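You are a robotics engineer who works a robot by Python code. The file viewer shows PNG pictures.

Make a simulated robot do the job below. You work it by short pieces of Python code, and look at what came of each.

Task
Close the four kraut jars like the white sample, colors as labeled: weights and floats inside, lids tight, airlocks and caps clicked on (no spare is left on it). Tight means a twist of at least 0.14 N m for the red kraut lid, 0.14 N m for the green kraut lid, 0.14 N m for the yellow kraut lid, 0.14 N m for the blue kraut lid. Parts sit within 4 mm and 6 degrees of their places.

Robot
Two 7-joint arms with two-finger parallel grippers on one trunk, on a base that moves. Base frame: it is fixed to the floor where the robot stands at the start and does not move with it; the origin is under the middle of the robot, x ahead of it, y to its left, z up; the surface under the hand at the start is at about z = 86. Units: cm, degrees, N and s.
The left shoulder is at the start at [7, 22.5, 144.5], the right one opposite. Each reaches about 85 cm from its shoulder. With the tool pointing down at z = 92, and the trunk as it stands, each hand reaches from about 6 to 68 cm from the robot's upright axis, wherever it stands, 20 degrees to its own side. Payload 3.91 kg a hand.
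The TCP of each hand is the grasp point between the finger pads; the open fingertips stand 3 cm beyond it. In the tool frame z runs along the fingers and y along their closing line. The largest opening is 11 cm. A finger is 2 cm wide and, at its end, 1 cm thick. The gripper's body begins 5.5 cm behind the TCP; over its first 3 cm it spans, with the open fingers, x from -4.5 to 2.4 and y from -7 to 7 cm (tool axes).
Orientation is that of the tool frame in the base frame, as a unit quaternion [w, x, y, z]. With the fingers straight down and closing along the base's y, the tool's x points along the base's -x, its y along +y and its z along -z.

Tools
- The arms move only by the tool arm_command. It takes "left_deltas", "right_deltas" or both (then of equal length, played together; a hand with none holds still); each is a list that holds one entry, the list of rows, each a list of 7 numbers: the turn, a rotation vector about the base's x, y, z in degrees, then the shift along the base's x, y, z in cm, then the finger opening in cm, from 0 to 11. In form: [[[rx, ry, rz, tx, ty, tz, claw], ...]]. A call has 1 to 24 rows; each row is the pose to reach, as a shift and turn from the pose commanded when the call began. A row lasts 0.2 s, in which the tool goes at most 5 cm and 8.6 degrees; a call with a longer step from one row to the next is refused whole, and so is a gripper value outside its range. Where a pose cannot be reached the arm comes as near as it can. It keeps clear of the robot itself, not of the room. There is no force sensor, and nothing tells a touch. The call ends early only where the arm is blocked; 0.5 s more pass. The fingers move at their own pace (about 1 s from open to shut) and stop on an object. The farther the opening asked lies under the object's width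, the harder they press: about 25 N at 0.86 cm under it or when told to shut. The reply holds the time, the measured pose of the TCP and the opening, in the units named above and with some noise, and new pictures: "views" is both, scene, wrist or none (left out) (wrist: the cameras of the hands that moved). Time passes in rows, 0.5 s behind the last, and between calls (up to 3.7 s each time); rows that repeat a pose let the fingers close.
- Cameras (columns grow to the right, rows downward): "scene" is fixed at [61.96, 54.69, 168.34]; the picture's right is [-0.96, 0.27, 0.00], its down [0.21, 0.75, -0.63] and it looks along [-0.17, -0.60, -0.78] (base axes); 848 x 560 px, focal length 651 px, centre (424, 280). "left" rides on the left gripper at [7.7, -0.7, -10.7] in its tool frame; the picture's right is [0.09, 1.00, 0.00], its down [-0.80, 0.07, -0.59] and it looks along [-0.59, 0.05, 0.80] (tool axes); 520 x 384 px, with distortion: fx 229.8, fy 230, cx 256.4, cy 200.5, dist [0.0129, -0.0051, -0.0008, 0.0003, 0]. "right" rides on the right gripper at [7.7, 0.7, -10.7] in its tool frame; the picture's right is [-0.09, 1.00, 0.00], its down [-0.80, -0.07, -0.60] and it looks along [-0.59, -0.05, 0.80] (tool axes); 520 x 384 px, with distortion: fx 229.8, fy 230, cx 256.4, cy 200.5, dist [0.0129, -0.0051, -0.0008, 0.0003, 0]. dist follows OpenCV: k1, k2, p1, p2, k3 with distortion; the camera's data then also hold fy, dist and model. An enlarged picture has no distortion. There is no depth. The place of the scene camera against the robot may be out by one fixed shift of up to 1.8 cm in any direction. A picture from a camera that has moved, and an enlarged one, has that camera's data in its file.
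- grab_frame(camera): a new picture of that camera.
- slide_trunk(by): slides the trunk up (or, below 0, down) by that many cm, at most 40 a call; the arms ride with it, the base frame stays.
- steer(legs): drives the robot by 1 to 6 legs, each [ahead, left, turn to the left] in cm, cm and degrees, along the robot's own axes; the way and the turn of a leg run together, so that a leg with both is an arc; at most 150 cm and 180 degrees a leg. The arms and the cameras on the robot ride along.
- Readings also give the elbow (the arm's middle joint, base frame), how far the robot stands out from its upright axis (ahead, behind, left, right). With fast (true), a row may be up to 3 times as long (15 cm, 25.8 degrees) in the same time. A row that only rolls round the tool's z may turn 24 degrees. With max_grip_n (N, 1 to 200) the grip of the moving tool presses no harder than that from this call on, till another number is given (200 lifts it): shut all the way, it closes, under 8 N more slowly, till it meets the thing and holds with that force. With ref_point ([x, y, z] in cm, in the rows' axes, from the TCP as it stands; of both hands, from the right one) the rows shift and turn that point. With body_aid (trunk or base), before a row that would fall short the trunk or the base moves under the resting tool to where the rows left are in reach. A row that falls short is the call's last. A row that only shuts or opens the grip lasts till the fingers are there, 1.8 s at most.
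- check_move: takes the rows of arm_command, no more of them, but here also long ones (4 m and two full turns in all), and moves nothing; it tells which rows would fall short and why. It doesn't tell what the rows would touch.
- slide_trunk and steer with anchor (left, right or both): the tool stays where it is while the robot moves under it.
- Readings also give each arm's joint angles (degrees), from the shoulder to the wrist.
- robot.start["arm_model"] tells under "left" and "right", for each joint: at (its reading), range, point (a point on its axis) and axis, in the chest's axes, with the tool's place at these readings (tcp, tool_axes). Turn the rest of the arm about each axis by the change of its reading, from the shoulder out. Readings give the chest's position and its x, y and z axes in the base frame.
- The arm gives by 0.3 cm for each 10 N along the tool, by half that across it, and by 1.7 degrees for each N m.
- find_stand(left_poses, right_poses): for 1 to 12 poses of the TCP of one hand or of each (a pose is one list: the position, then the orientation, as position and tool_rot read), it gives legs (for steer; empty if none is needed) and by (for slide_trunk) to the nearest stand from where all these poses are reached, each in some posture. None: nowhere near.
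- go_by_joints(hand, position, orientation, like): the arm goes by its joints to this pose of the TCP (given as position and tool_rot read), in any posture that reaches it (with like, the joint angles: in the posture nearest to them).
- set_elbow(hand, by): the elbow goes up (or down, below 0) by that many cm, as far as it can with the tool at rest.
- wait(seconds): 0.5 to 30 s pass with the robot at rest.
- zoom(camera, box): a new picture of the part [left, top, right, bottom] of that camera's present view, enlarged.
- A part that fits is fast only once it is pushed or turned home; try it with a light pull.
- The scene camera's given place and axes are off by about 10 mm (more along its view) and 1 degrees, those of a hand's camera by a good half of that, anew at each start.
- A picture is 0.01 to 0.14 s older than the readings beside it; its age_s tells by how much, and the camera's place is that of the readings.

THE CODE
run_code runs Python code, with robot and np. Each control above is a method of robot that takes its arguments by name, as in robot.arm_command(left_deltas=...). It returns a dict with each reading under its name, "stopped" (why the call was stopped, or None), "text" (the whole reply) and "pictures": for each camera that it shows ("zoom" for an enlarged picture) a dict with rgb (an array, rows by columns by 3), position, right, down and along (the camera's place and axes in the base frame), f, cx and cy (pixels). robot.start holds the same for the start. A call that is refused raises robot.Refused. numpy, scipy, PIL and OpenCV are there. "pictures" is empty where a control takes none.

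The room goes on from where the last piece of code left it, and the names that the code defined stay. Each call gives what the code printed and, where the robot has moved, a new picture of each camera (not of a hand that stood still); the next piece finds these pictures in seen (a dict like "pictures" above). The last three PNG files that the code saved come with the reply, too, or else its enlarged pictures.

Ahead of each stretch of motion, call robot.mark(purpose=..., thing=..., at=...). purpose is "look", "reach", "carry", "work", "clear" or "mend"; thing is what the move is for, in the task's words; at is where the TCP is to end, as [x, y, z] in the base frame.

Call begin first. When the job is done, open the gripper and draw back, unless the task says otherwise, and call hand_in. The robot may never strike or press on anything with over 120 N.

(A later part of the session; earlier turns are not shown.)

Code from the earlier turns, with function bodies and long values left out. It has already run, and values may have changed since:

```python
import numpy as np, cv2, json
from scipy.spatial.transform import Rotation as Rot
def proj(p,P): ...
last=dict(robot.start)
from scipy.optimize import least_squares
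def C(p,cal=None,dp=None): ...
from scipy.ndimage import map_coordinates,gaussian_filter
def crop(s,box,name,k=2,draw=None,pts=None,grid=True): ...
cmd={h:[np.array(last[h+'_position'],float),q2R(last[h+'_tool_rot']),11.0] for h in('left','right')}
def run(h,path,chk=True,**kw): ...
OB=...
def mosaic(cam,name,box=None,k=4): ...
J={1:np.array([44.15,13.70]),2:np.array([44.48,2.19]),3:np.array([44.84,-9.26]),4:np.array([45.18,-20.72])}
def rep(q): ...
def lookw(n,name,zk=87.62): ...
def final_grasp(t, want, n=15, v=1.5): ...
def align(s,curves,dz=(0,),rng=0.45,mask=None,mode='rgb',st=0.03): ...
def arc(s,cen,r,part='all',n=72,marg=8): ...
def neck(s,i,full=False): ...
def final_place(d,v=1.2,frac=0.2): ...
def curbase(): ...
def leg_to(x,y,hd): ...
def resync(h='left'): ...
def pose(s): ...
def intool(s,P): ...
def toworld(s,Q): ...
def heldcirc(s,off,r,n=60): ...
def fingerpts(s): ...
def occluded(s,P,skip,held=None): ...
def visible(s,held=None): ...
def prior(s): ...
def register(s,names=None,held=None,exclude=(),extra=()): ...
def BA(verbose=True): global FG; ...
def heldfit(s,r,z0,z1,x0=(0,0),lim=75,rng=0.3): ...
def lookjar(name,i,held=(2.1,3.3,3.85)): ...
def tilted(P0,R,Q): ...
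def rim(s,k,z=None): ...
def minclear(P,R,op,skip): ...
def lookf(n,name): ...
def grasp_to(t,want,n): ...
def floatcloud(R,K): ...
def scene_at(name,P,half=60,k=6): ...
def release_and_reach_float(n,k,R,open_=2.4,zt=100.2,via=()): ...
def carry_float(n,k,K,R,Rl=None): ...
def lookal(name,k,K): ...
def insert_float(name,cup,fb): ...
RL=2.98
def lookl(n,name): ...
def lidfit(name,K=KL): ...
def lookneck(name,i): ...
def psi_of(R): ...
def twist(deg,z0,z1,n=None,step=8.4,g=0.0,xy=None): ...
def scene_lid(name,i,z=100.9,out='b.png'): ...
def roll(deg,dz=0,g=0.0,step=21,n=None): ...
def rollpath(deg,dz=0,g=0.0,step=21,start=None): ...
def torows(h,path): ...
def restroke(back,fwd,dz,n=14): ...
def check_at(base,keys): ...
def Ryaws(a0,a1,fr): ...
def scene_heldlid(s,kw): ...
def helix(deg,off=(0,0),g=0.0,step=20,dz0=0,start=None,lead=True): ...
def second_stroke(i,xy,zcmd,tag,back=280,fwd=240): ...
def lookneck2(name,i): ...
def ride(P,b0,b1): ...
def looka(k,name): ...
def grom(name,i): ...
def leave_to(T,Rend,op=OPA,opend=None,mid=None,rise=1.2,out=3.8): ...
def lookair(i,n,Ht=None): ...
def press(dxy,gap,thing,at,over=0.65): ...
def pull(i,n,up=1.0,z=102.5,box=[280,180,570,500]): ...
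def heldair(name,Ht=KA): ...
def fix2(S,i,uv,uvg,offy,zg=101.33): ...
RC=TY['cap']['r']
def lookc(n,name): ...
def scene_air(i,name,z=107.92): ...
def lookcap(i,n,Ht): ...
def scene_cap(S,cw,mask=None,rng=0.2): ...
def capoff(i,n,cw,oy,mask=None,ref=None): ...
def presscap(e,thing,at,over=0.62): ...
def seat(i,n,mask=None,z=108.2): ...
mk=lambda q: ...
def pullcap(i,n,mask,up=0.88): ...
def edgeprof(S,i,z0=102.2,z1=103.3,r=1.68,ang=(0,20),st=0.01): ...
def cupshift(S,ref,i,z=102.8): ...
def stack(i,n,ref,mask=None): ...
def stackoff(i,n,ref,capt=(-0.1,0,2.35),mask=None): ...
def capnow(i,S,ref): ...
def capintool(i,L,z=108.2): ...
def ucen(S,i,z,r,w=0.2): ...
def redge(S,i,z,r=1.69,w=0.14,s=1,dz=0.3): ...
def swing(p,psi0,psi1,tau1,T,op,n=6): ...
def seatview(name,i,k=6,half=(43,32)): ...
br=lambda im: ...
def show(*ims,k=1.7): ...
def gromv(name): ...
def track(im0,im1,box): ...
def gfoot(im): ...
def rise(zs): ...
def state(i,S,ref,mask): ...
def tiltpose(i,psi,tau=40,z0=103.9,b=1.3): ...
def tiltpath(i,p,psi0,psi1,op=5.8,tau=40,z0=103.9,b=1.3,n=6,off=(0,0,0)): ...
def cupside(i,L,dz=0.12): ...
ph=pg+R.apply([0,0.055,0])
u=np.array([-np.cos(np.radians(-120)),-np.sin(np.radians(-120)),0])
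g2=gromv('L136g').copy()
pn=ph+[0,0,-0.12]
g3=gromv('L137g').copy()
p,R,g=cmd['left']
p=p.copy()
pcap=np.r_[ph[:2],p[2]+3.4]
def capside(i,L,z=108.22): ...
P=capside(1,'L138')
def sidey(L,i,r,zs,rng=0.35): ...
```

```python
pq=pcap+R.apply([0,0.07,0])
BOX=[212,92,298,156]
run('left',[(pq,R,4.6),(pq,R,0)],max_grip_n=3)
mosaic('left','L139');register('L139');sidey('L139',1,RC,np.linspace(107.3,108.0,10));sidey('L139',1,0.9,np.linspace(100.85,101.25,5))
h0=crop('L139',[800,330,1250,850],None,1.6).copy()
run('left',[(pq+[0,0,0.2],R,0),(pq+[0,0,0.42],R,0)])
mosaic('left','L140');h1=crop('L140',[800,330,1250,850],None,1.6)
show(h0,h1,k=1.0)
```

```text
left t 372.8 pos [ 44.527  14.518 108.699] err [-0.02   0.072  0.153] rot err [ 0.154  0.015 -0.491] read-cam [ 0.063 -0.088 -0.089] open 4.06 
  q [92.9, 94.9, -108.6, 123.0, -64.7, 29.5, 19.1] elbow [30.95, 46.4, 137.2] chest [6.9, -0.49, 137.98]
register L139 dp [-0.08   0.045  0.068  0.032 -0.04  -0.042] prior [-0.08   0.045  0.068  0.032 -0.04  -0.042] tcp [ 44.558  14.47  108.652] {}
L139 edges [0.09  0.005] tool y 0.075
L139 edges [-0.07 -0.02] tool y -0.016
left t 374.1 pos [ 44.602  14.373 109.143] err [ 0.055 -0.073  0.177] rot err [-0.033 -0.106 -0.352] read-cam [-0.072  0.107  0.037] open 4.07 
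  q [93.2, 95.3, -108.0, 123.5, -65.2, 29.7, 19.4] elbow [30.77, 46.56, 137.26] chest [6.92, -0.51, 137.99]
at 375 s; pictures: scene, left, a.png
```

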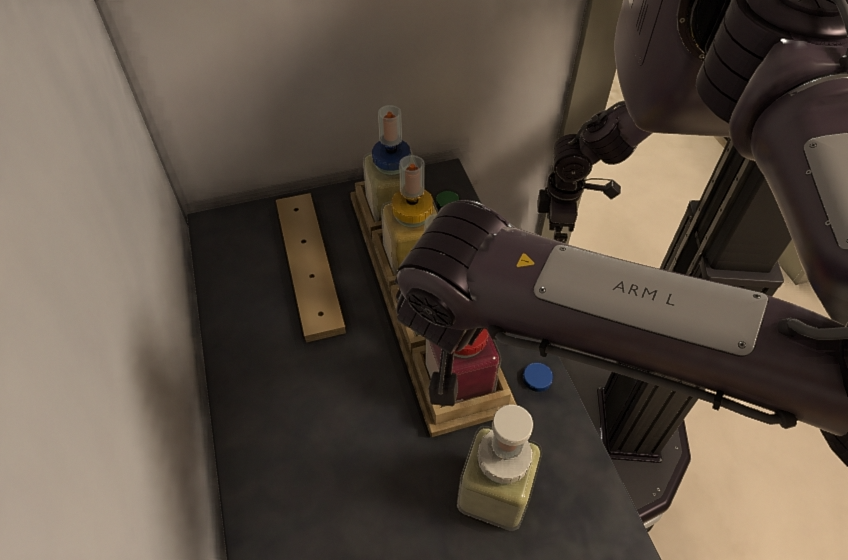

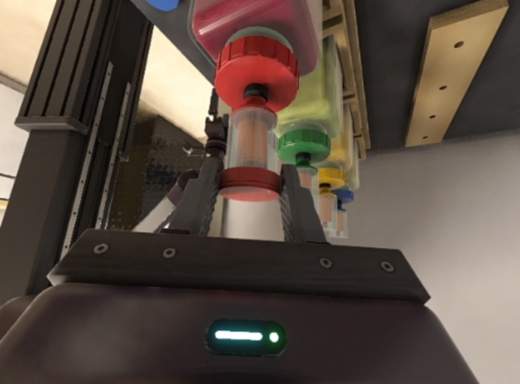

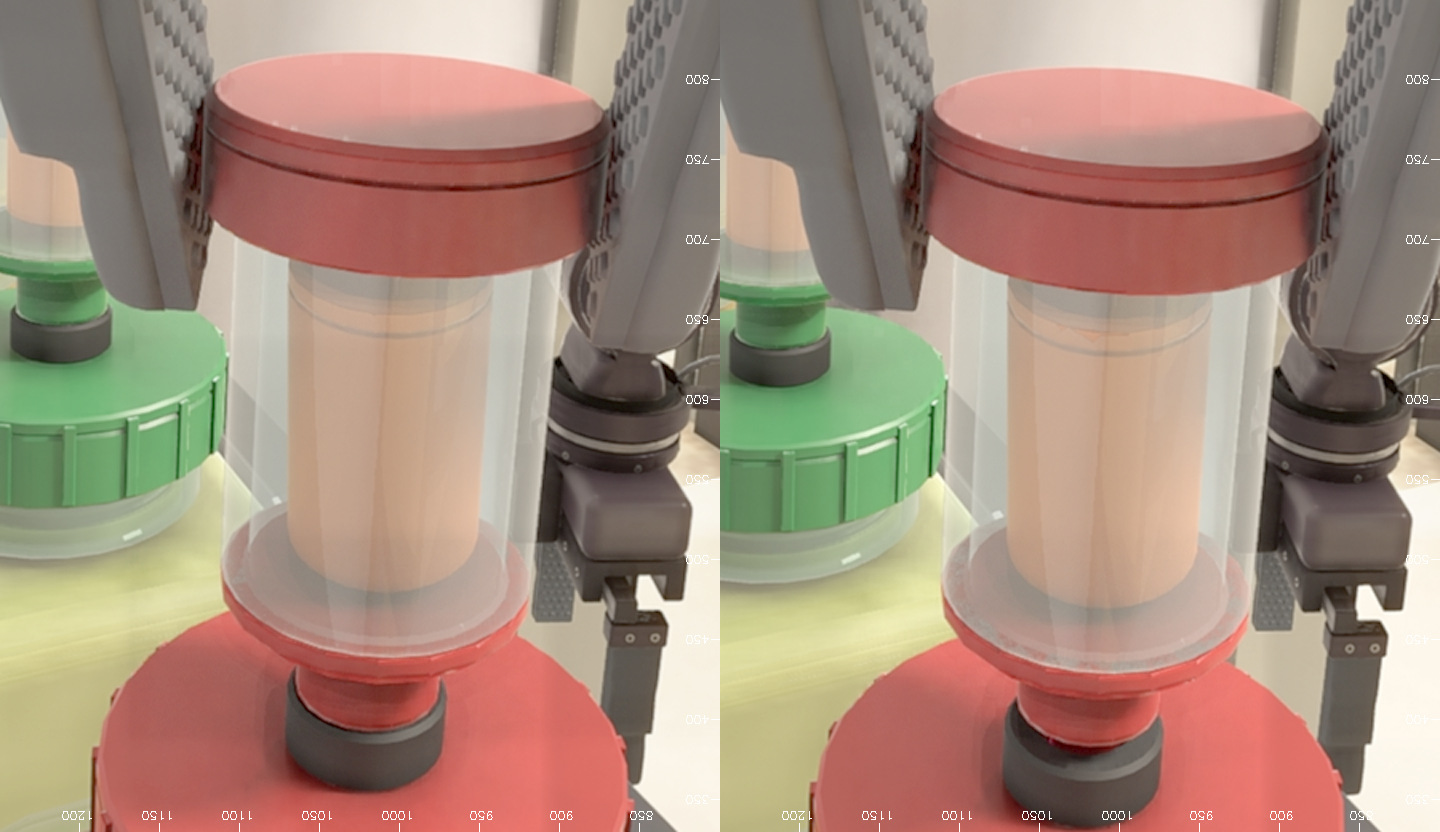

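```python
hm=pq+[0,0,0.12]
robot.mark(purpose="mend",thing="red airlock",at=[float(v) for v in hm+[0,0,0.9]])
run('left',[(pq+[0,0,0.42],R,0),(hm+[0,0,0.9],R,0),(hm+[0,0,1.9],R,0),(hm+[0,0,2.7],R,0),(hm+[0,0,2.1],R,0),(hm+[0,0,1.3],R,0),(hm+[0,0,0.9],R,0)],max_grip_n=26)
BOX=[214,66,300,130]
g0=gromv('L141g').copy();mosaic('left','L141');register('L141')
show(g0,k=1.8)
```

```text
left t 376.7 pos [ 44.604  14.504 109.567] err [0.057 0.058 0.001] rot err [ 0.004  0.099 -0.435] read-cam [ 0.026 -0.004  0.083] open 4.01 
  q [92.7, 95.5, -106.3, 123.8, -66.1, 30.3, 19.8] elbow [30.61, 46.85, 137.26] chest [6.92, -0.5, 137.99]
register L141 dp [ 0.055 -0.088 -0.066  0.011 -0.006  0.035] prior [ 0.055 -0.088 -0.066  0.011 -0.006  0.035] tcp [ 44.619  14.506 109.615] {}
at 378 s; pictures: scene, left, a.png
```

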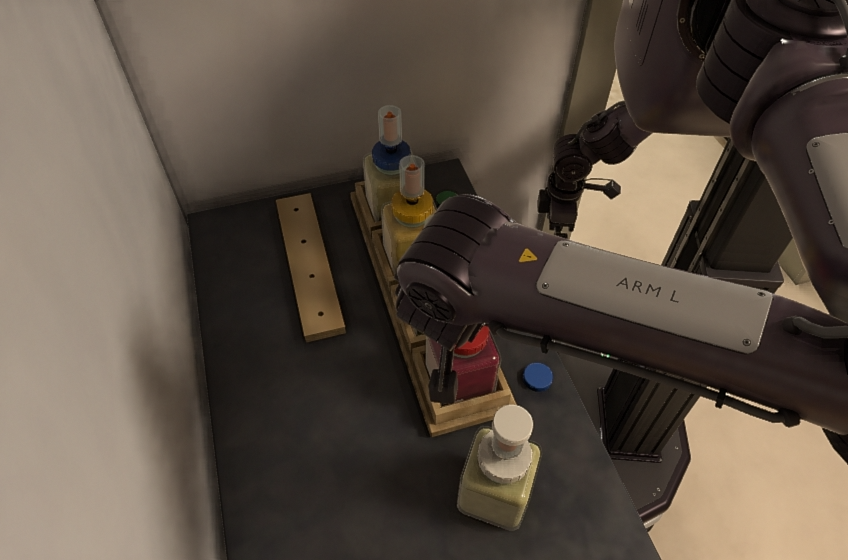

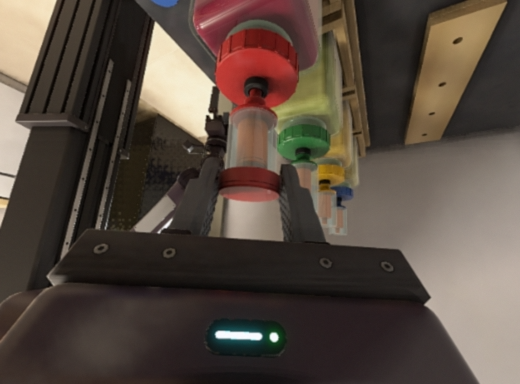

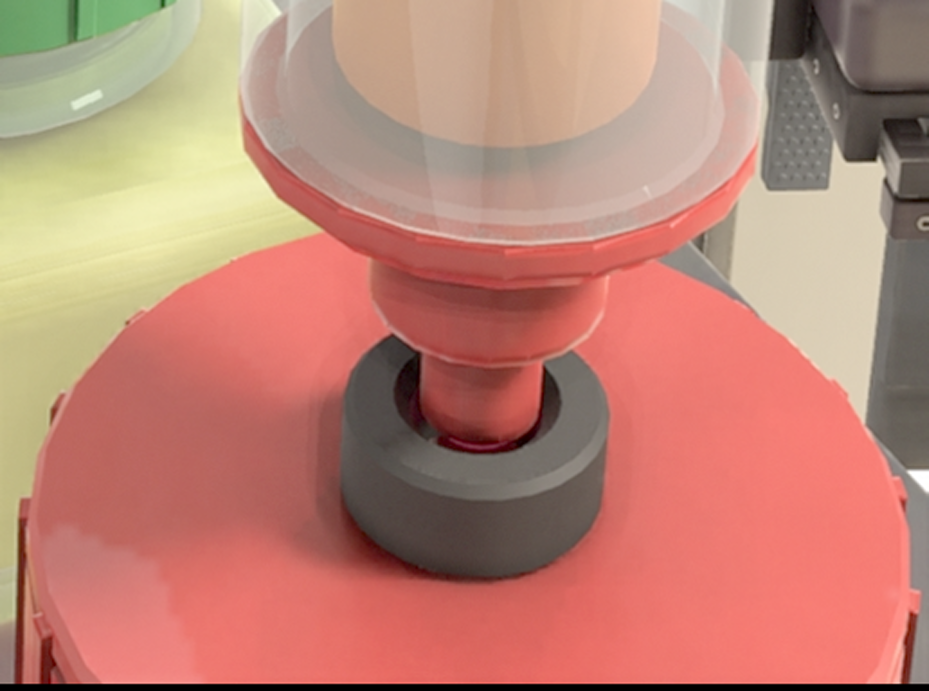

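```python
def smp(F,q): return np.stack([map_coordinates(F[...,k],[q[:,1],q[:,0]],order=1,mode='nearest') for k in range(3)],1)
def cylpts(s,i,r,z0,z1,ang=(0,80),dz=0.06,n=200): return np.vstack([arc(s,[*J[i],z],r,ang,n=n)[0] for z in np.arange(z0,z1,dz)])
def photo(a,b,groups,x0,rot=True,frame='world',sig=(3,1)):
    """motion of the point groups (seen in a) to match shot b, both taken with camera a's pose: returns translation (and small rotation) of the points"""
    ca=C(a);x=np.r_[x0,np.zeros(3)] if rot else np.array(x0,float);cen=pose(a)[0]
    for sg in sig:
        Fa=gaussian_filter(ca['rgb'].astype(float),(sg,sg,0));Fb=gaussian_filter(C(b)['rgb'].astype(float),(sg,sg,0))
        A=[smp(Fa,proj(ca,P)) for P in groups];A=[(k-k.mean(0))/k.std() for k in A]
        def f(x):
            out=[]
            for P,k in zip(groups,A):
                Q=(Rot.from_rotvec(np.radians(x[3:])).apply(P-cen)+cen if rot else P)+x[:3]
                B_=smp(Fb,proj(ca,Q));out.append(((B_-B_.mean(0))/B_.std()-k).ravel())
            return np.concatenate(out)
        so=least_squares(f,x,loss='soft_l1',f_scale=0.3,diff_step=None,x_scale=0.1);x=so.x
    return x,round(float(np.sqrt(np.mean(so.fun**2))),3)
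def worldgroups(a,i,others=(2,3)):
    G=[cylpts(a,i,RL,99.15,100.9),cylpts(a,i,0.9,100.7,101.15,(0,100),0.04)]
    for k in others: G+=[cylpts(a,k,RL,99.1,100.9,(0,45),0.1)]
    return G
def handshift(a,b,i,guess,others=(2,)):
    x,e=photo(a,b,worldgroups(a,i,others),-np.array(guess,float));return -x,e
def stackshift(a,b,i,dz=0,guess=(0,0,0)):
    G=[cylpts(a,i,RC,107.0+dz,108.3+dz,(0,70),0.04),cylpts(a,i,1.68,102.6+dz,103.1+dz,(0,75),0.03)]
    return [photo(a,b,[g_],guess,rot=False) for g_ in G],photo(a,b,G,guess,rot=False)
print('hand 139->140',handshift('L139','L140',1,[0,0,0.45]));print('hand 139->141',handshift('L139','L141',1,[0,0,1.0]))
print('stack in hand 139->140',stackshift('L139','L140',1,guess=(0,0,-0.16)));print('stack in hand 139->141',stackshift('L139','L141',1,guess=(0,0,-0.16)))
```

```text
hand 139->140 (array([-0.018, -0.04 ,  0.403, -0.064,  0.103,  0.032]), 0.093)
hand 139->141 (array([ 0.033,  0.002,  0.985, -0.13 ,  0.228,  0.038]), 0.109)
stack in hand 139->140 ([(array([ 0.036,  0.055, -0.137]), 0.109), (array([-0.283, -0.498, -0.676]), 0.249)], (array([ 0.029,  0.049, -0.141]), 0.208))
stack in hand 139->141 ([(array([ 0.008,  0.023, -0.154]), 0.135), (array([-10.539, -17.711, -15.193]), 0.315)], (array([-0.004,  0.003, -0.163]), 0.378))
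at 378 s; pictures: none, as the robot has not moved
```

```python
h0=hm+[-0.02,0,0.075]
robot.mark(purpose="work",thing="red airlock",at=[float(v) for v in h0])
run('left',[(h0+[0,0,0.42],R,0),(h0+[0,0,0.03],R,0),(h0+[0,0,-0.3]-0.06*u,R,0),(h0+[0,0,-0.52]-0.11*u,R,0)])
BOX=[214,74,300,138]
g1=gromv('L142g').copy();mosaic('left','L142')
print('hand',handshift('L139','L142',1,[0,0,0.16]),'stack',stackshift('L139','L142',1,guess=(0,0,-0.16))[0][0])
run('left',[(h0+[0,0,-0.28]-0.05*u,R,0),(h0+[0,0,-0.04],R,0)])
g2=gromv('L143g').copy();mosaic('left','L143')
print('hand',handshift('L139','L143',1,[0,0,0.16]),'stack',stackshift('L139','L143',1,guess=(0,0,-0.16))[0][0],'cmd',cmd['left'][0]-pq)
show(g1,g2,k=1.7)
```

```text
left t 378.9 pos [ 44.68   14.454 108.812] err [0.208 0.103 0.591] rot err [-0.1    0.145 -0.492] read-cam [-0.07  -0.074 -0.012] open 3.99 
  q [91.4, 94.6, -107.1, 122.9, -64.4, 29.9, 19.2] elbow [30.95, 46.53, 137.02] chest [6.84, -0.53, 137.85]
hand (array([-0.021, -0.076,  0.124, -0.209,  0.147, -0.032]), 0.048) stack (array([ 0.011,  0.03 , -0.122]), 0.127)
left t 379.6 pos [ 44.708  14.501 108.838] err [0.181 0.055 0.138] rot err [-0.06   0.187 -0.44 ] read-cam [-0.078 -0.071 -0.008] open 4.0 
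  q [91.4, 94.9, -106.9, 123.0, -64.7, 29.9, 19.1] elbow [31.05, 46.53, 137.39] chest [6.97, -0.54, 137.94]
hand (array([ 0.003, -0.048,  0.139, -0.224,  0.255, -0.008]), 0.062) stack (array([ 0.005,  0.015, -0.125]), 0.128) cmd [-0.02   0.     0.155]
at 380 s; pictures: scene, left, a.png
```

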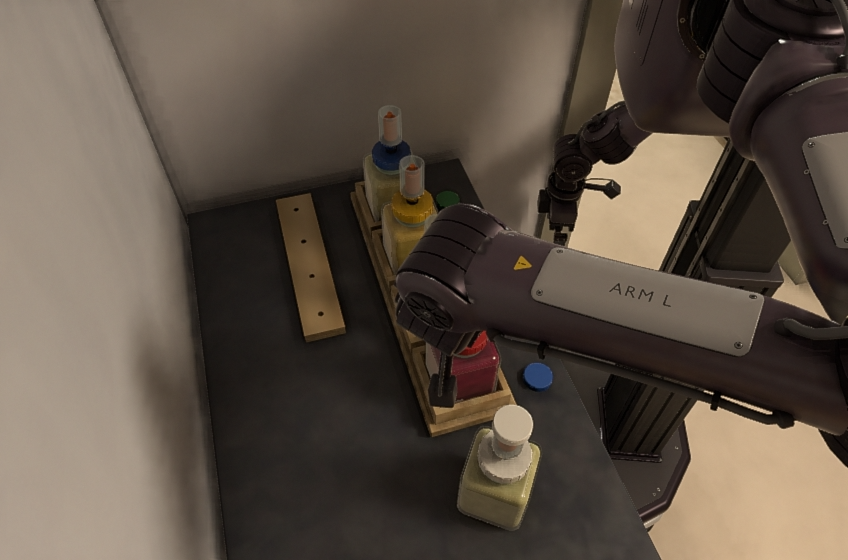

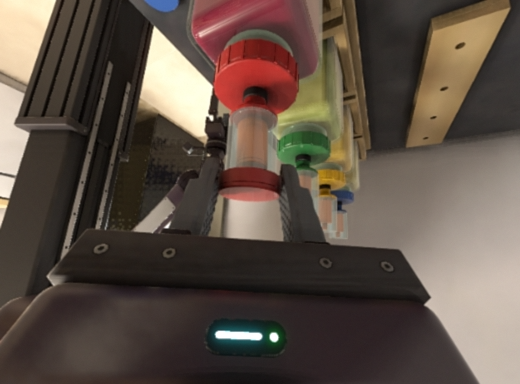

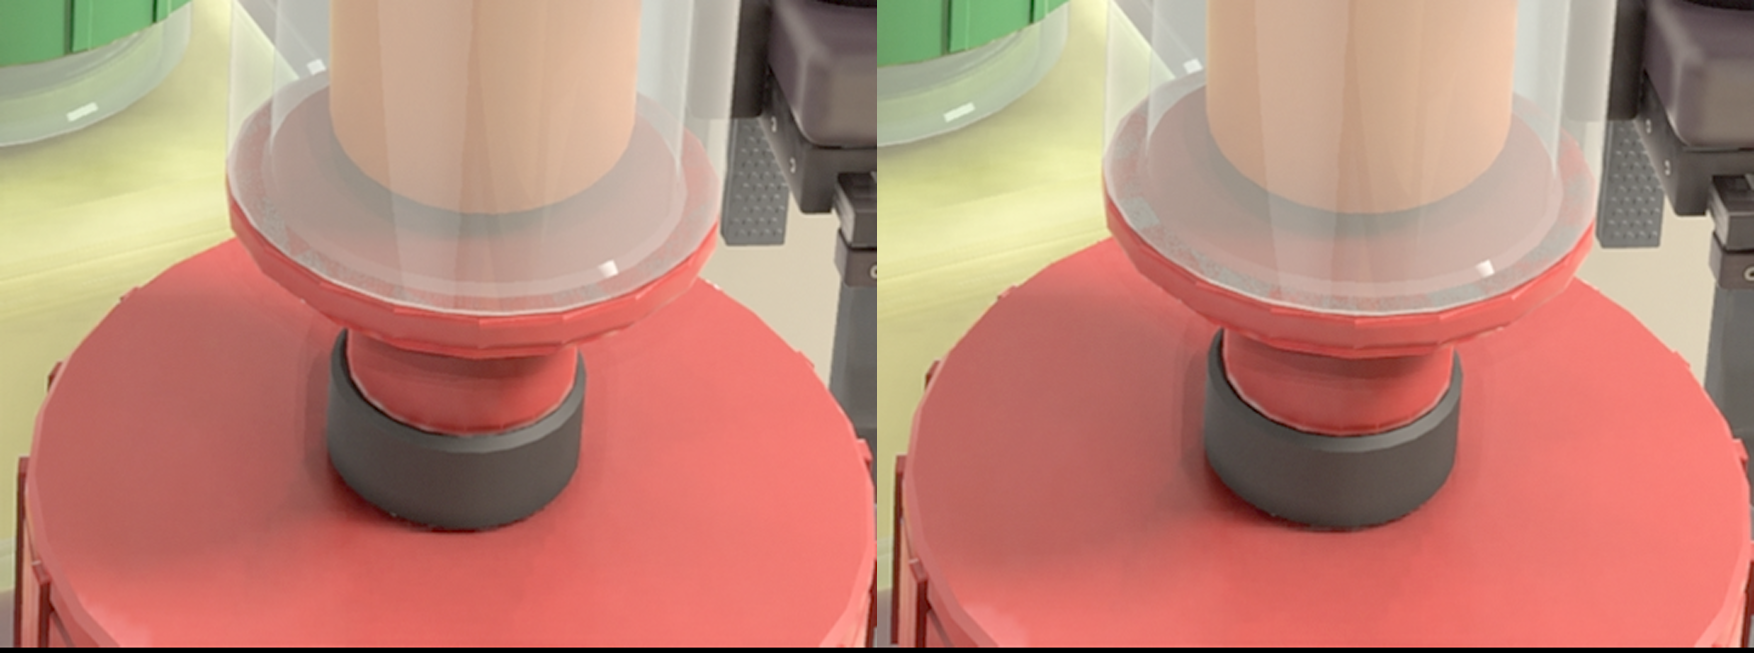

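```python
run('left',[(h0+[0,0,0.07],R,0)])
g3=gromv('L144g').copy();mosaic('left','L144')
print('hand',handshift('L139','L144',1,[0,0,0.16]),'stack',stackshift('L139','L144',1,guess=(0,0,-0.16))[0][0],'cmd',cmd['left'][0]-pq)
show(g2,g3,k=1.7)
```

```text
left t 380.2 pos [ 44.675  14.424 108.957] err [ 0.148 -0.022  0.146] rot err [-0.162  0.07  -0.336] read-cam [-0.165  0.136  0.033] open 4.0 
  q [91.5, 95.2, -106.7, 123.3, -64.8, 29.9, 19.2] elbow [30.63, 46.83, 137.25] chest [6.98, -0.55, 137.96]
hand (array([-0.002, -0.019,  0.314, -0.23 ,  0.114,  0.053]), 0.068) stack (array([ 0.01 ,  0.03 , -0.123]), 0.131) cmd [-0.02   0.     0.265]
at 380 s; pictures: scene, a.png
```

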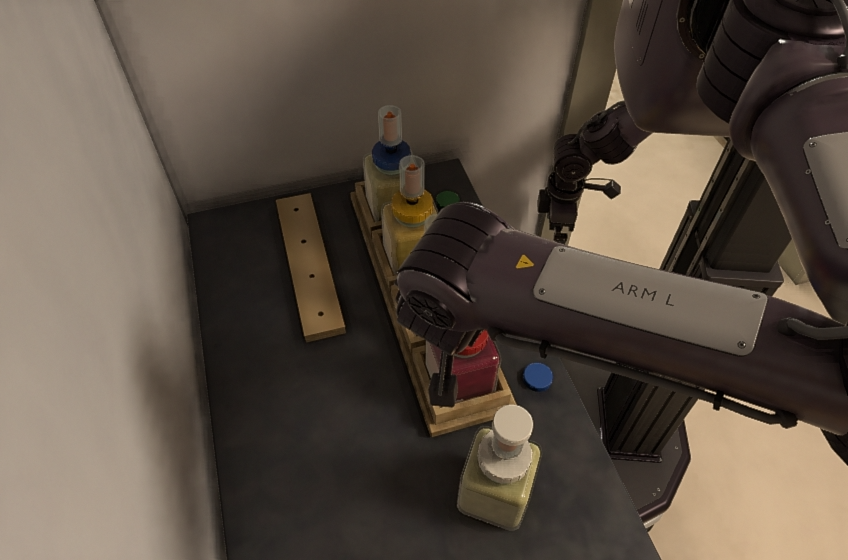

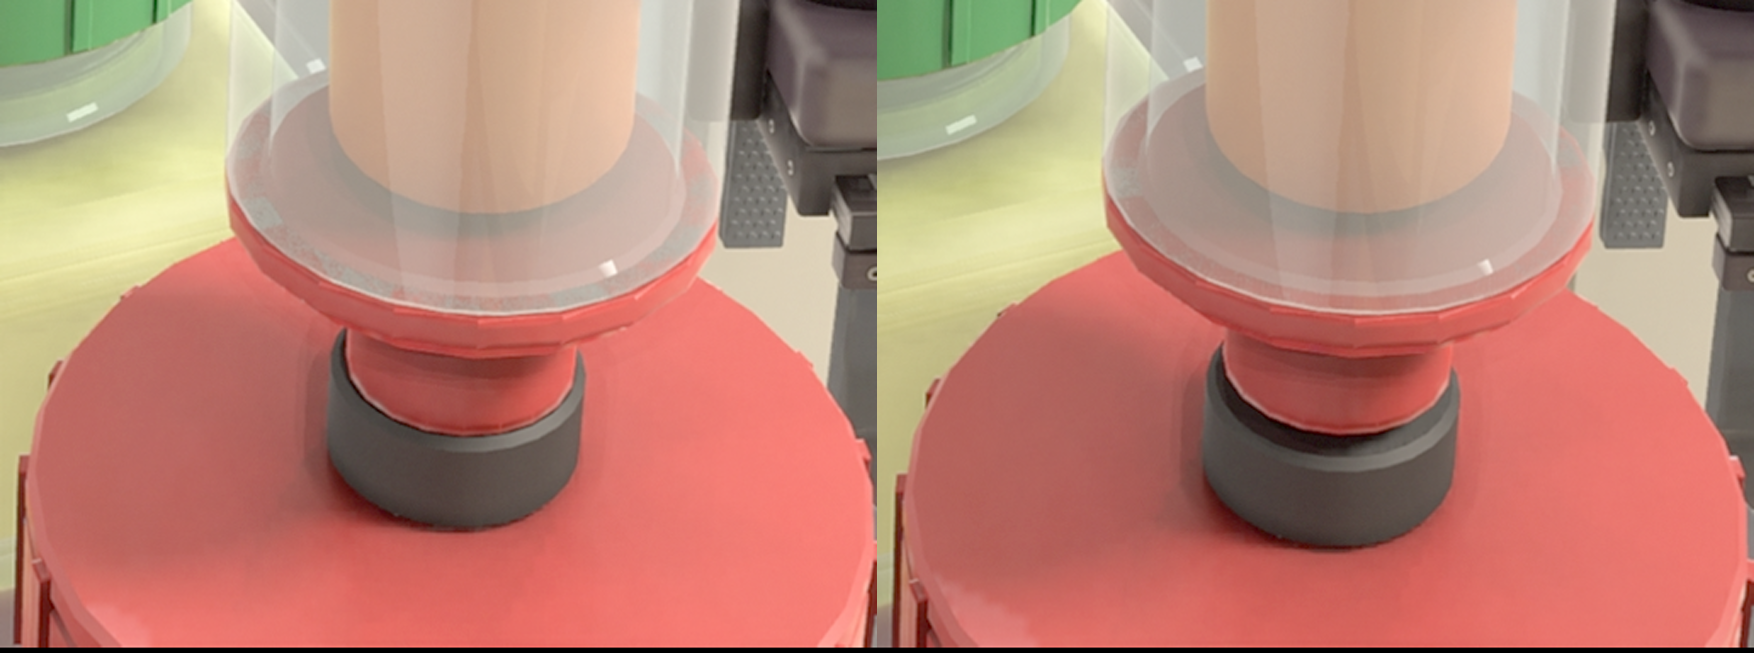

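```python
p,R,g=cmd['left'];p=p.copy()
robot.mark(purpose="mend",thing="red airlock",at=[float(v) for v in ph])
run('left',[(p,R,5.0)],chk=False);assert last['left_opening']>4.8
pc2=ph-[0,0,0.1]
run('left',[(p-[0,0,0.9],R,4.9),(pc2+[0,0,1.0],R,4.9),(pc2,R,4.9)])
mosaic('left','L145');register('L145')
sidey('L145',1,1.68,np.linspace(103.2,104.6,10));sidey('L145',1,0.9,np.linspace(100.85,101.25,5))
print('hand against L132',handshift('L132','L145',1,[0,0,-0.1]),'against L133',handshift('L133','L145',1,[0,0,-0.1]))
BOX=[208,112,294,176];g0=gromv('L145g').copy();show(g0)
```

```text
left t 381.0 pos [ 44.756  14.373 108.887] err [ 0.229 -0.073  0.076] rot err [ 0.3   -0.007 -0.452] read-cam [-0.206  0.137  0.063] open 5.0 
  q [91.5, 94.9, -106.6, 123.4, -64.9, 29.5, 19.6] elbow [30.84, 46.58, 137.26] chest [6.99, -0.52, 137.96]
left t 382.4 pos [ 44.555  14.537 104.886] err [0.069 0.056 0.04 ] rot err [-0.026 -0.264 -0.48 ] read-cam [-0.075  0.123  0.024] open 4.89 
  q [86.5, 92.4, -110.3, 120.1, -58.2, 26.9, 16.5] elbow [32.28, 46.02, 136.75] chest [6.99, -0.52, 137.96]
register L145 dp [-0.005 -0.025 -0.061 -0.038  0.062  0.012] prior [-0.005 -0.025 -0.061 -0.038  0.062  0.012] tcp [ 44.518  14.598 104.898] {}
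L145 edges [-0.015 -0.015] tool y 0.109
L145 edges [-0.045 -0.01 ] tool y 0.083
hand against L132 (array([-0.224,  0.137, -0.115, -0.608, -0.804,  1.143]), 0.483) against L133 (array([ 0.031,  0.069, -0.095, -0.191,  0.459, -0.249]), 0.505)
at 382 s; pictures: scene, left, a.png
```

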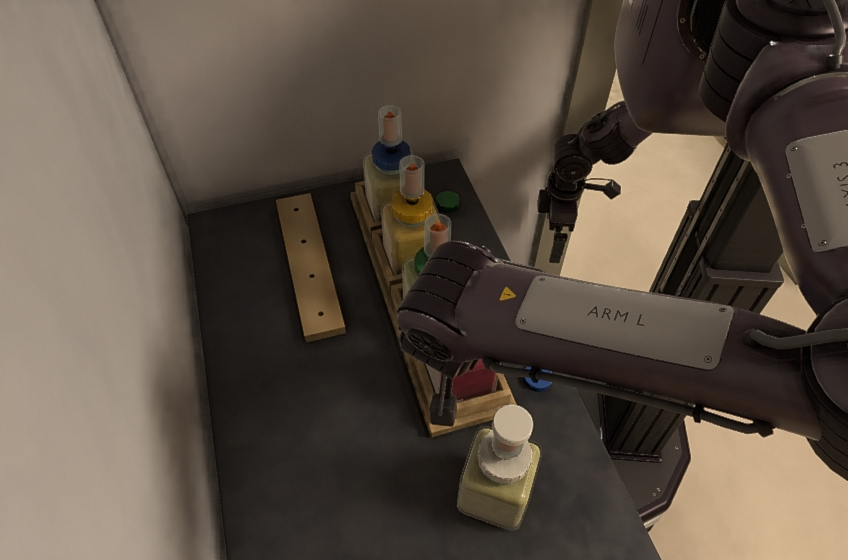

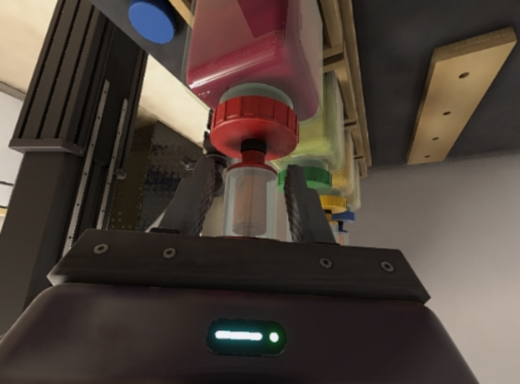

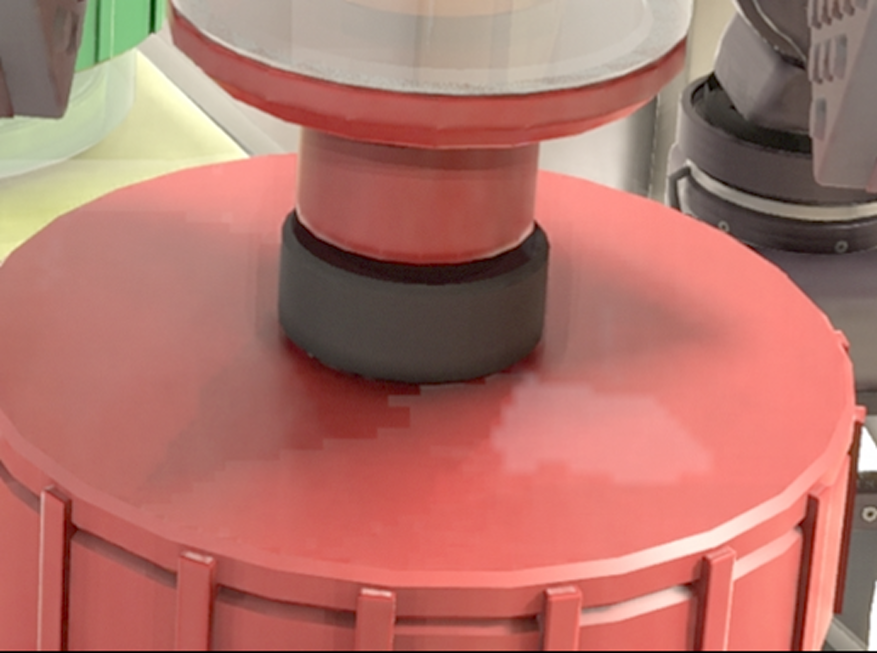

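```python
ph2=pc2+R.apply([0,0.1,0])
run('left',[(ph2,R,4.4),(ph2,R,0)],max_grip_n=26)
mosaic('left','L146');register('L146');sidey('L146',1,1.68,np.linspace(103.2,104.6,10));sidey('L146',1,0.9,np.linspace(100.85,101.25,5))
g0=gromv('L146g').copy()
run('left',[(ph2+[0,0,z],R,0) for z in(0.6,1.5,2.0,1.4,0.8)])
mosaic('left','L147');register('L147');sidey('L147',1,0.9,np.linspace(100.85,101.25,5))
def worldgroups(a,i,others=(2,3)):
    G=[cylpts(a,i,RL,99.15,100.9),cylpts(a,i,0.9,100.7,101.15,(0,100),0.04)]
    for k in others:
        P=cylpts(a,k,RL,97.0,100.2,(0,60),0.1);P=P[intool(a,P)[:,0]>2.0]
        if len(P)>50: G.append(P)
    return G
print('hand',handshift('L146','L147',1,[0,0,0.8]))
g1=gromv('L147g').copy();show(g0,g1)
```

```text
left t 383.0 pos [ 44.627  14.52  105.07 ] err [0.054 0.088 0.224] rot err [-0.039 -0.244 -0.514] read-cam [ 0.053 -0.03  -0.02 ] open 3.34 
  q [86.5, 92.0, -110.2, 119.8, -58.1, 27.1, 16.7] elbow [32.31, 46.28, 136.89] chest [6.96, -0.52, 137.96]
register L146 dp [ 0.065  0.001 -0.014  0.026 -0.015 -0.01 ] prior [ 0.065  0.001 -0.014  0.026 -0.015 -0.01 ] tcp [ 44.654  14.505 105.06 ] {}
L146 edges [0.03  0.035] tool y -0.008
L146 edges [-0.04 -0.01] tool y -0.075
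left t 384.3 pos [ 44.511  14.565 105.722] err [-0.062  0.134  0.076] rot err [ 0.044 -0.161 -0.522] read-cam [ 0.119 -0.035  0.178] open 3.34 
  q [86.6, 92.9, -108.6, 120.6, -59.5, 27.6, 17.0] elbow [31.89, 46.28, 137.0] chest [7.01, -0.52, 137.96]
register L147 dp [-0.067 -0.03  -0.049  0.059 -0.018  0.089] prior [-0.067 -0.03  -0.049  0.059 -0.018  0.089] tcp [ 44.571  14.548 105.811] {}
L147 edges [-0.09 -0.05] tool y -0.027
hand (array([-0.053,  0.024,  0.776,  0.181, -0.19 , -0.077]), 0.157)
at 384 s; pictures: scene, left, a.png
```

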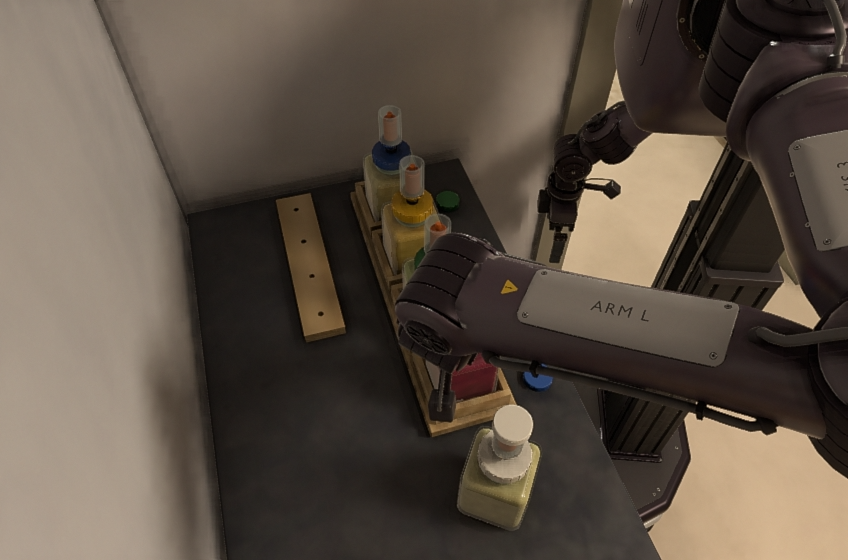

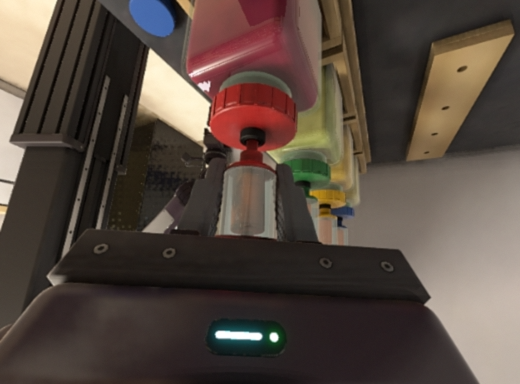

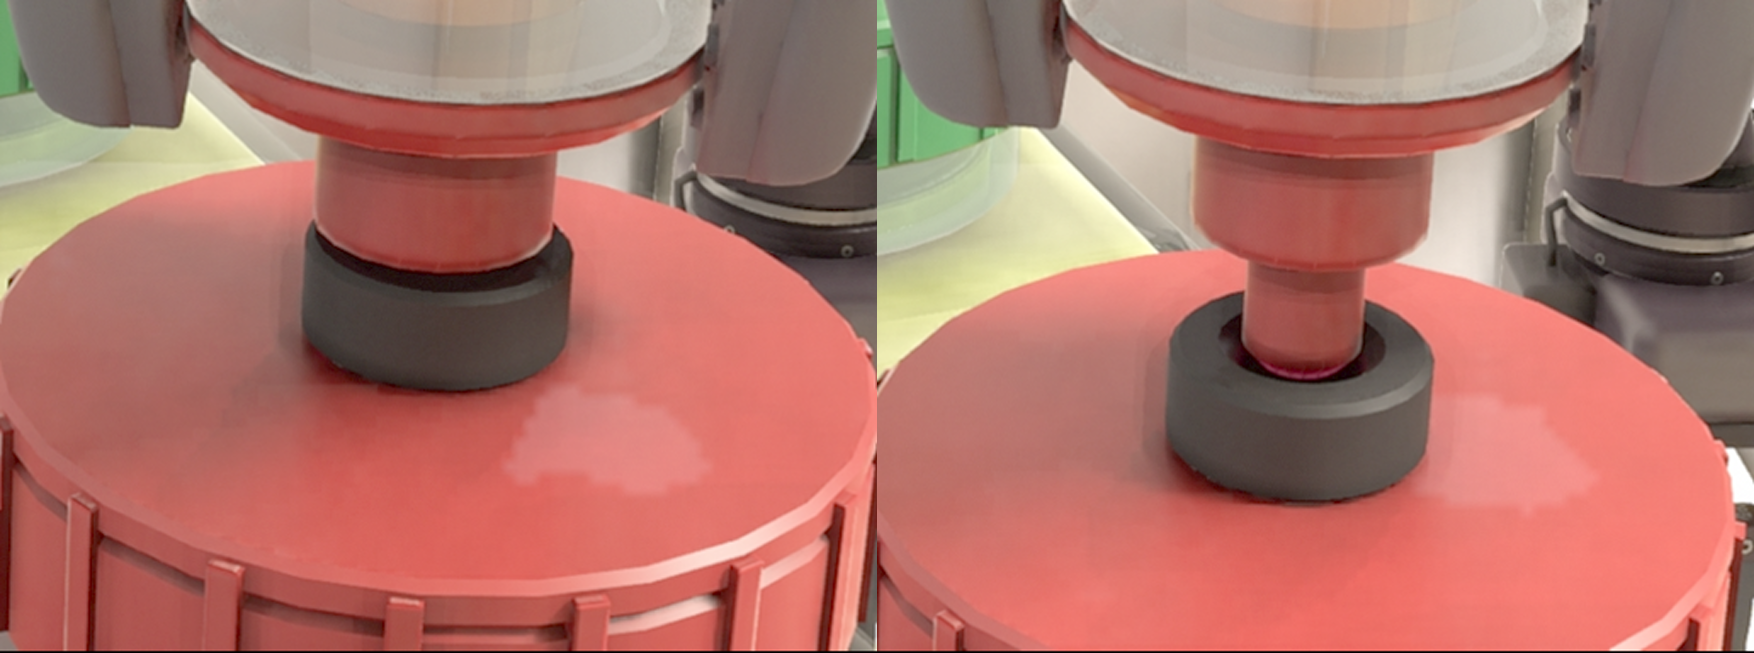

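```python
robot.mark(purpose="work",thing="red airlock",at=[float(v) for v in ph2+[0,0,0.12]])
run('left',[(ph2+[0,0,0.35],R,0),(ph2+[0,0,-0.1],R,0),(ph2+[0,0,-0.46]-0.06*u,R,0),(ph2+[0,0,-0.69]-0.1*u,R,0),(ph2+[0,0,-0.69]-0.1*u,R,0),(ph2+[0,0,-0.4]-0.05*u,R,0),(ph2+[0,0,-0.14],R,0)])
mosaic('left','L148');print('hand',handshift('L146','L148',1,[0,0,-0.1]));g2=gromv('L148g').copy()
pn=ph2+[0,0,-0.14]
run('left',[(pn,R,0)]*4+[(pn+[0,0,0.1]+0.03*u,R,0),(pn+[0,0,0.2]+0.05*u,R,0),(pn+[0,0,0.3]+0.07*u,R,0)],max_grip_n=3)
mosaic('left','L149');print('hand',handshift('L146','L149',1,[0,0,0.05]));g3=gromv('L149g').copy()
show(g2,g3)
```

```text
left t 385.9 pos [ 44.568  14.474 104.936] err [-0.005  0.042  0.23 ] rot err [ 0.042 -0.225 -0.606] read-cam [-0.048  0.106 -0.026] open 3.34 
  q [85.3, 92.0, -109.1, 119.8, -58.0, 27.0, 16.6] elbow [32.23, 46.27, 137.1] chest [6.95, -0.51, 137.93]
hand (array([-0.044,  0.031, -0.098, -0.192,  0.086, -0.045]), 0.072)
left t 387.5 pos [ 44.649  14.471 104.884] err [ 0.041 -0.021 -0.121] rot err [ 0.032 -0.164 -0.583] read-cam [-0.039 -0.021  0.056] open 3.39 
  q [85.3, 92.1, -108.9, 119.9, -58.3, 27.1, 16.6] elbow [31.78, 46.05, 136.71] chest [7.0, -0.52, 137.95]
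hand (array([-0.036,  0.045,  0.013,  0.051,  0.058, -0.12 ]), 0.076)
at 388 s; pictures: scene, left, a.png
```

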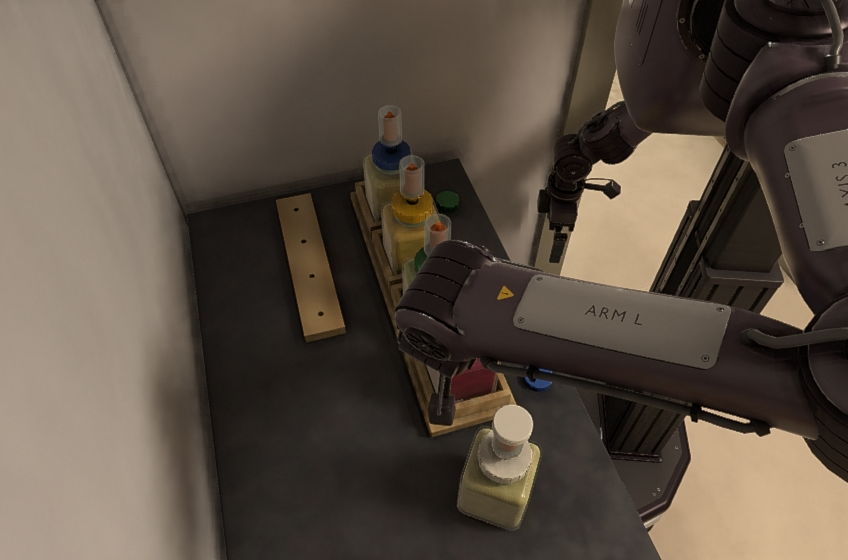

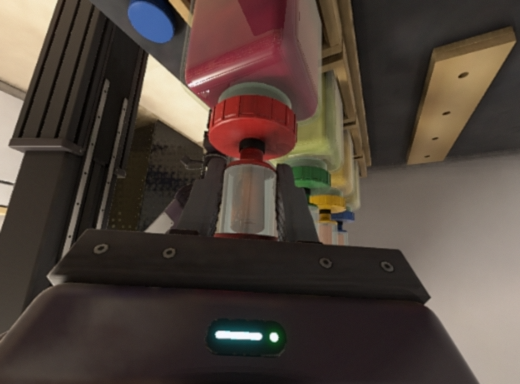

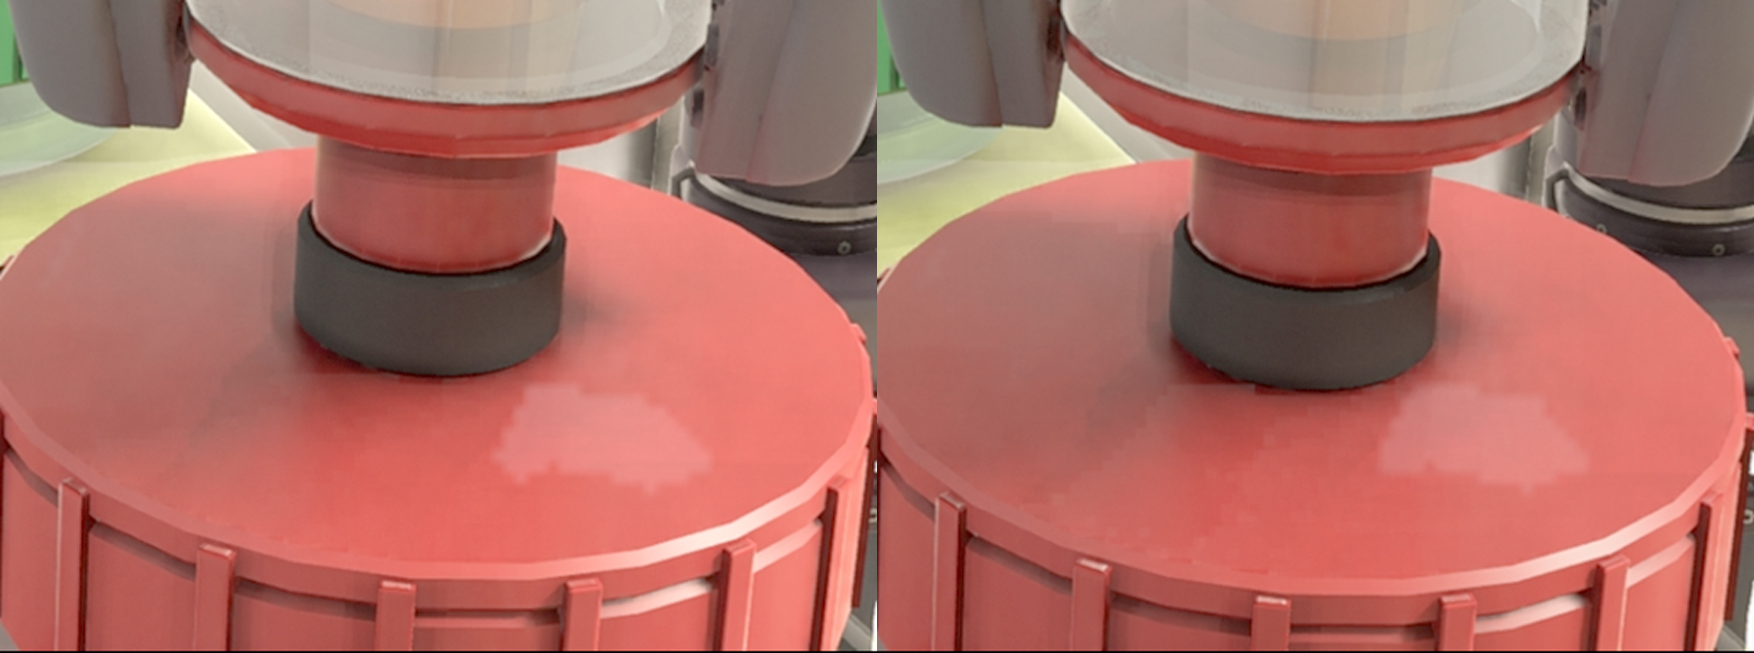

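```python
p,R,g=cmd['left'];p=p.copy()
robot.mark(purpose="clear",thing="red airlock",at=[float(v) for v in p])
run('left',[(p,R,6.2)],chk=False,max_grip_n=24);assert last['left_opening']>6.0
mosaic('left','L150');print('hand',handshift('L146','L150',1,[0,0,0.15]));g4=gromv('L150g').copy();show(g3,g4)
cb=curbase()
for nm,i in(('bc',4),('yc',3),('gc',2)):
    x,y=OB[nm][1:3]
    for psi in(-58,-85,-110):
        t=check_at(cb,[('h',[40,10,113],psi,0),('m',[x+3,y,100],psi,0),('a',[x,y,92],psi,0),('b',[x,y,89.2],psi,0),('c',[x,y,96],psi,0),('d',[37,min(y,2),108],psi,0),('e',[*J[i],112],psi,0),('f',[*J[i],109.5],psi,0)])
        print(nm,psi,t[:260])
```

```text
left t 388.6 pos [ 44.698  14.429 105.19 ] err [ 0.09  -0.062  0.185] rot err [ 0.068 -0.034 -0.55 ] read-cam [ 0.042  0.141 -0.   ] open 6.17 
  q [85.5, 92.1, -108.7, 119.8, -58.5, 27.3, 16.6] elbow [31.78, 46.05, 136.71] chest [6.99, -0.52, 137.96]
hand (array([ 0.119,  0.113,  0.203, -0.586,  0.677, -0.105]), 0.304)
bc -58 left hand would fall short: row 1, 2 (row 1: joint 4 at its end (1 is at the shoulder); short by 3.9 cm and 27.0 degrees; another posture of the arm reaches the last pose; with body_aid the robot looks for a place from which the rows are in reach)
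bc -85 left hand would fall short: row 1, 2 (row 1: joint 4 at its end (1 is at the shoulder); short by 3.4 cm and 17.0 degrees; another posture of the arm reaches the last pose; with body_aid the robot looks for a place from which the rows are in reach)
bc -110 left hand would fall short: row 1, 2 (row 1: joint 4, 5 at its end (1 is at the shoulder); short by 2.6 cm and 10.0 degrees; another posture of the arm reaches the last pose; with body_aid the robot looks for a place from which the rows are in reach)
yc -58 left hand would fall short: row 1, 2 (row 1: joint 4 at its end (1 is at the shoulder); short by 3.9 cm and 27.0 degrees; another posture of the arm reaches the last pose; with body_aid the robot looks for a place from which the rows are in reach)
yc -85 left hand would fall short: row 1, 2 (row 1: joint 4 at its end (1 is at the shoulder); short by 3.4 cm and 17.0 degrees; another posture of the arm reaches the last pose; with body_aid the robot looks for a place from which the rows are in reach)
yc -110 left hand would fall short: row 1, 2 (row 1: joint 4, 5 at its end (1 is at the shoulder); short by 2.6 cm and 10.0 degrees; another posture of the arm reaches the last pose; with body_aid the robot looks for a place from which the rows are in reach)
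gc -58 left hand would fall short: row 1, 2 (row 1: joint 4 at its end (1 is at the shoulder); short by 3.9 cm and 27.0 degrees; another posture of the arm reaches the last pose; with body_aid the robot looks for a place from which the rows are in reach)
gc -85 left hand would fall short: row 1, 2 (row 1: joint 4 at its end (1 is at the shoulder); short by 3.4 cm and 17.0 degrees; another posture of the arm reaches the last pose; with body_aid the robot looks for a place from which the rows are in reach)
gc -110 left hand would fall short: row 1, 2 (row 1: joint 4, 5 at its end (1 is at the shoulder); short by 2.6 cm and 10.0 degrees; another posture of the arm reaches the last pose; with body_aid the robot looks for a place from which the rows are in reach)
at 389 s; pictures: scene, left, a.png
```

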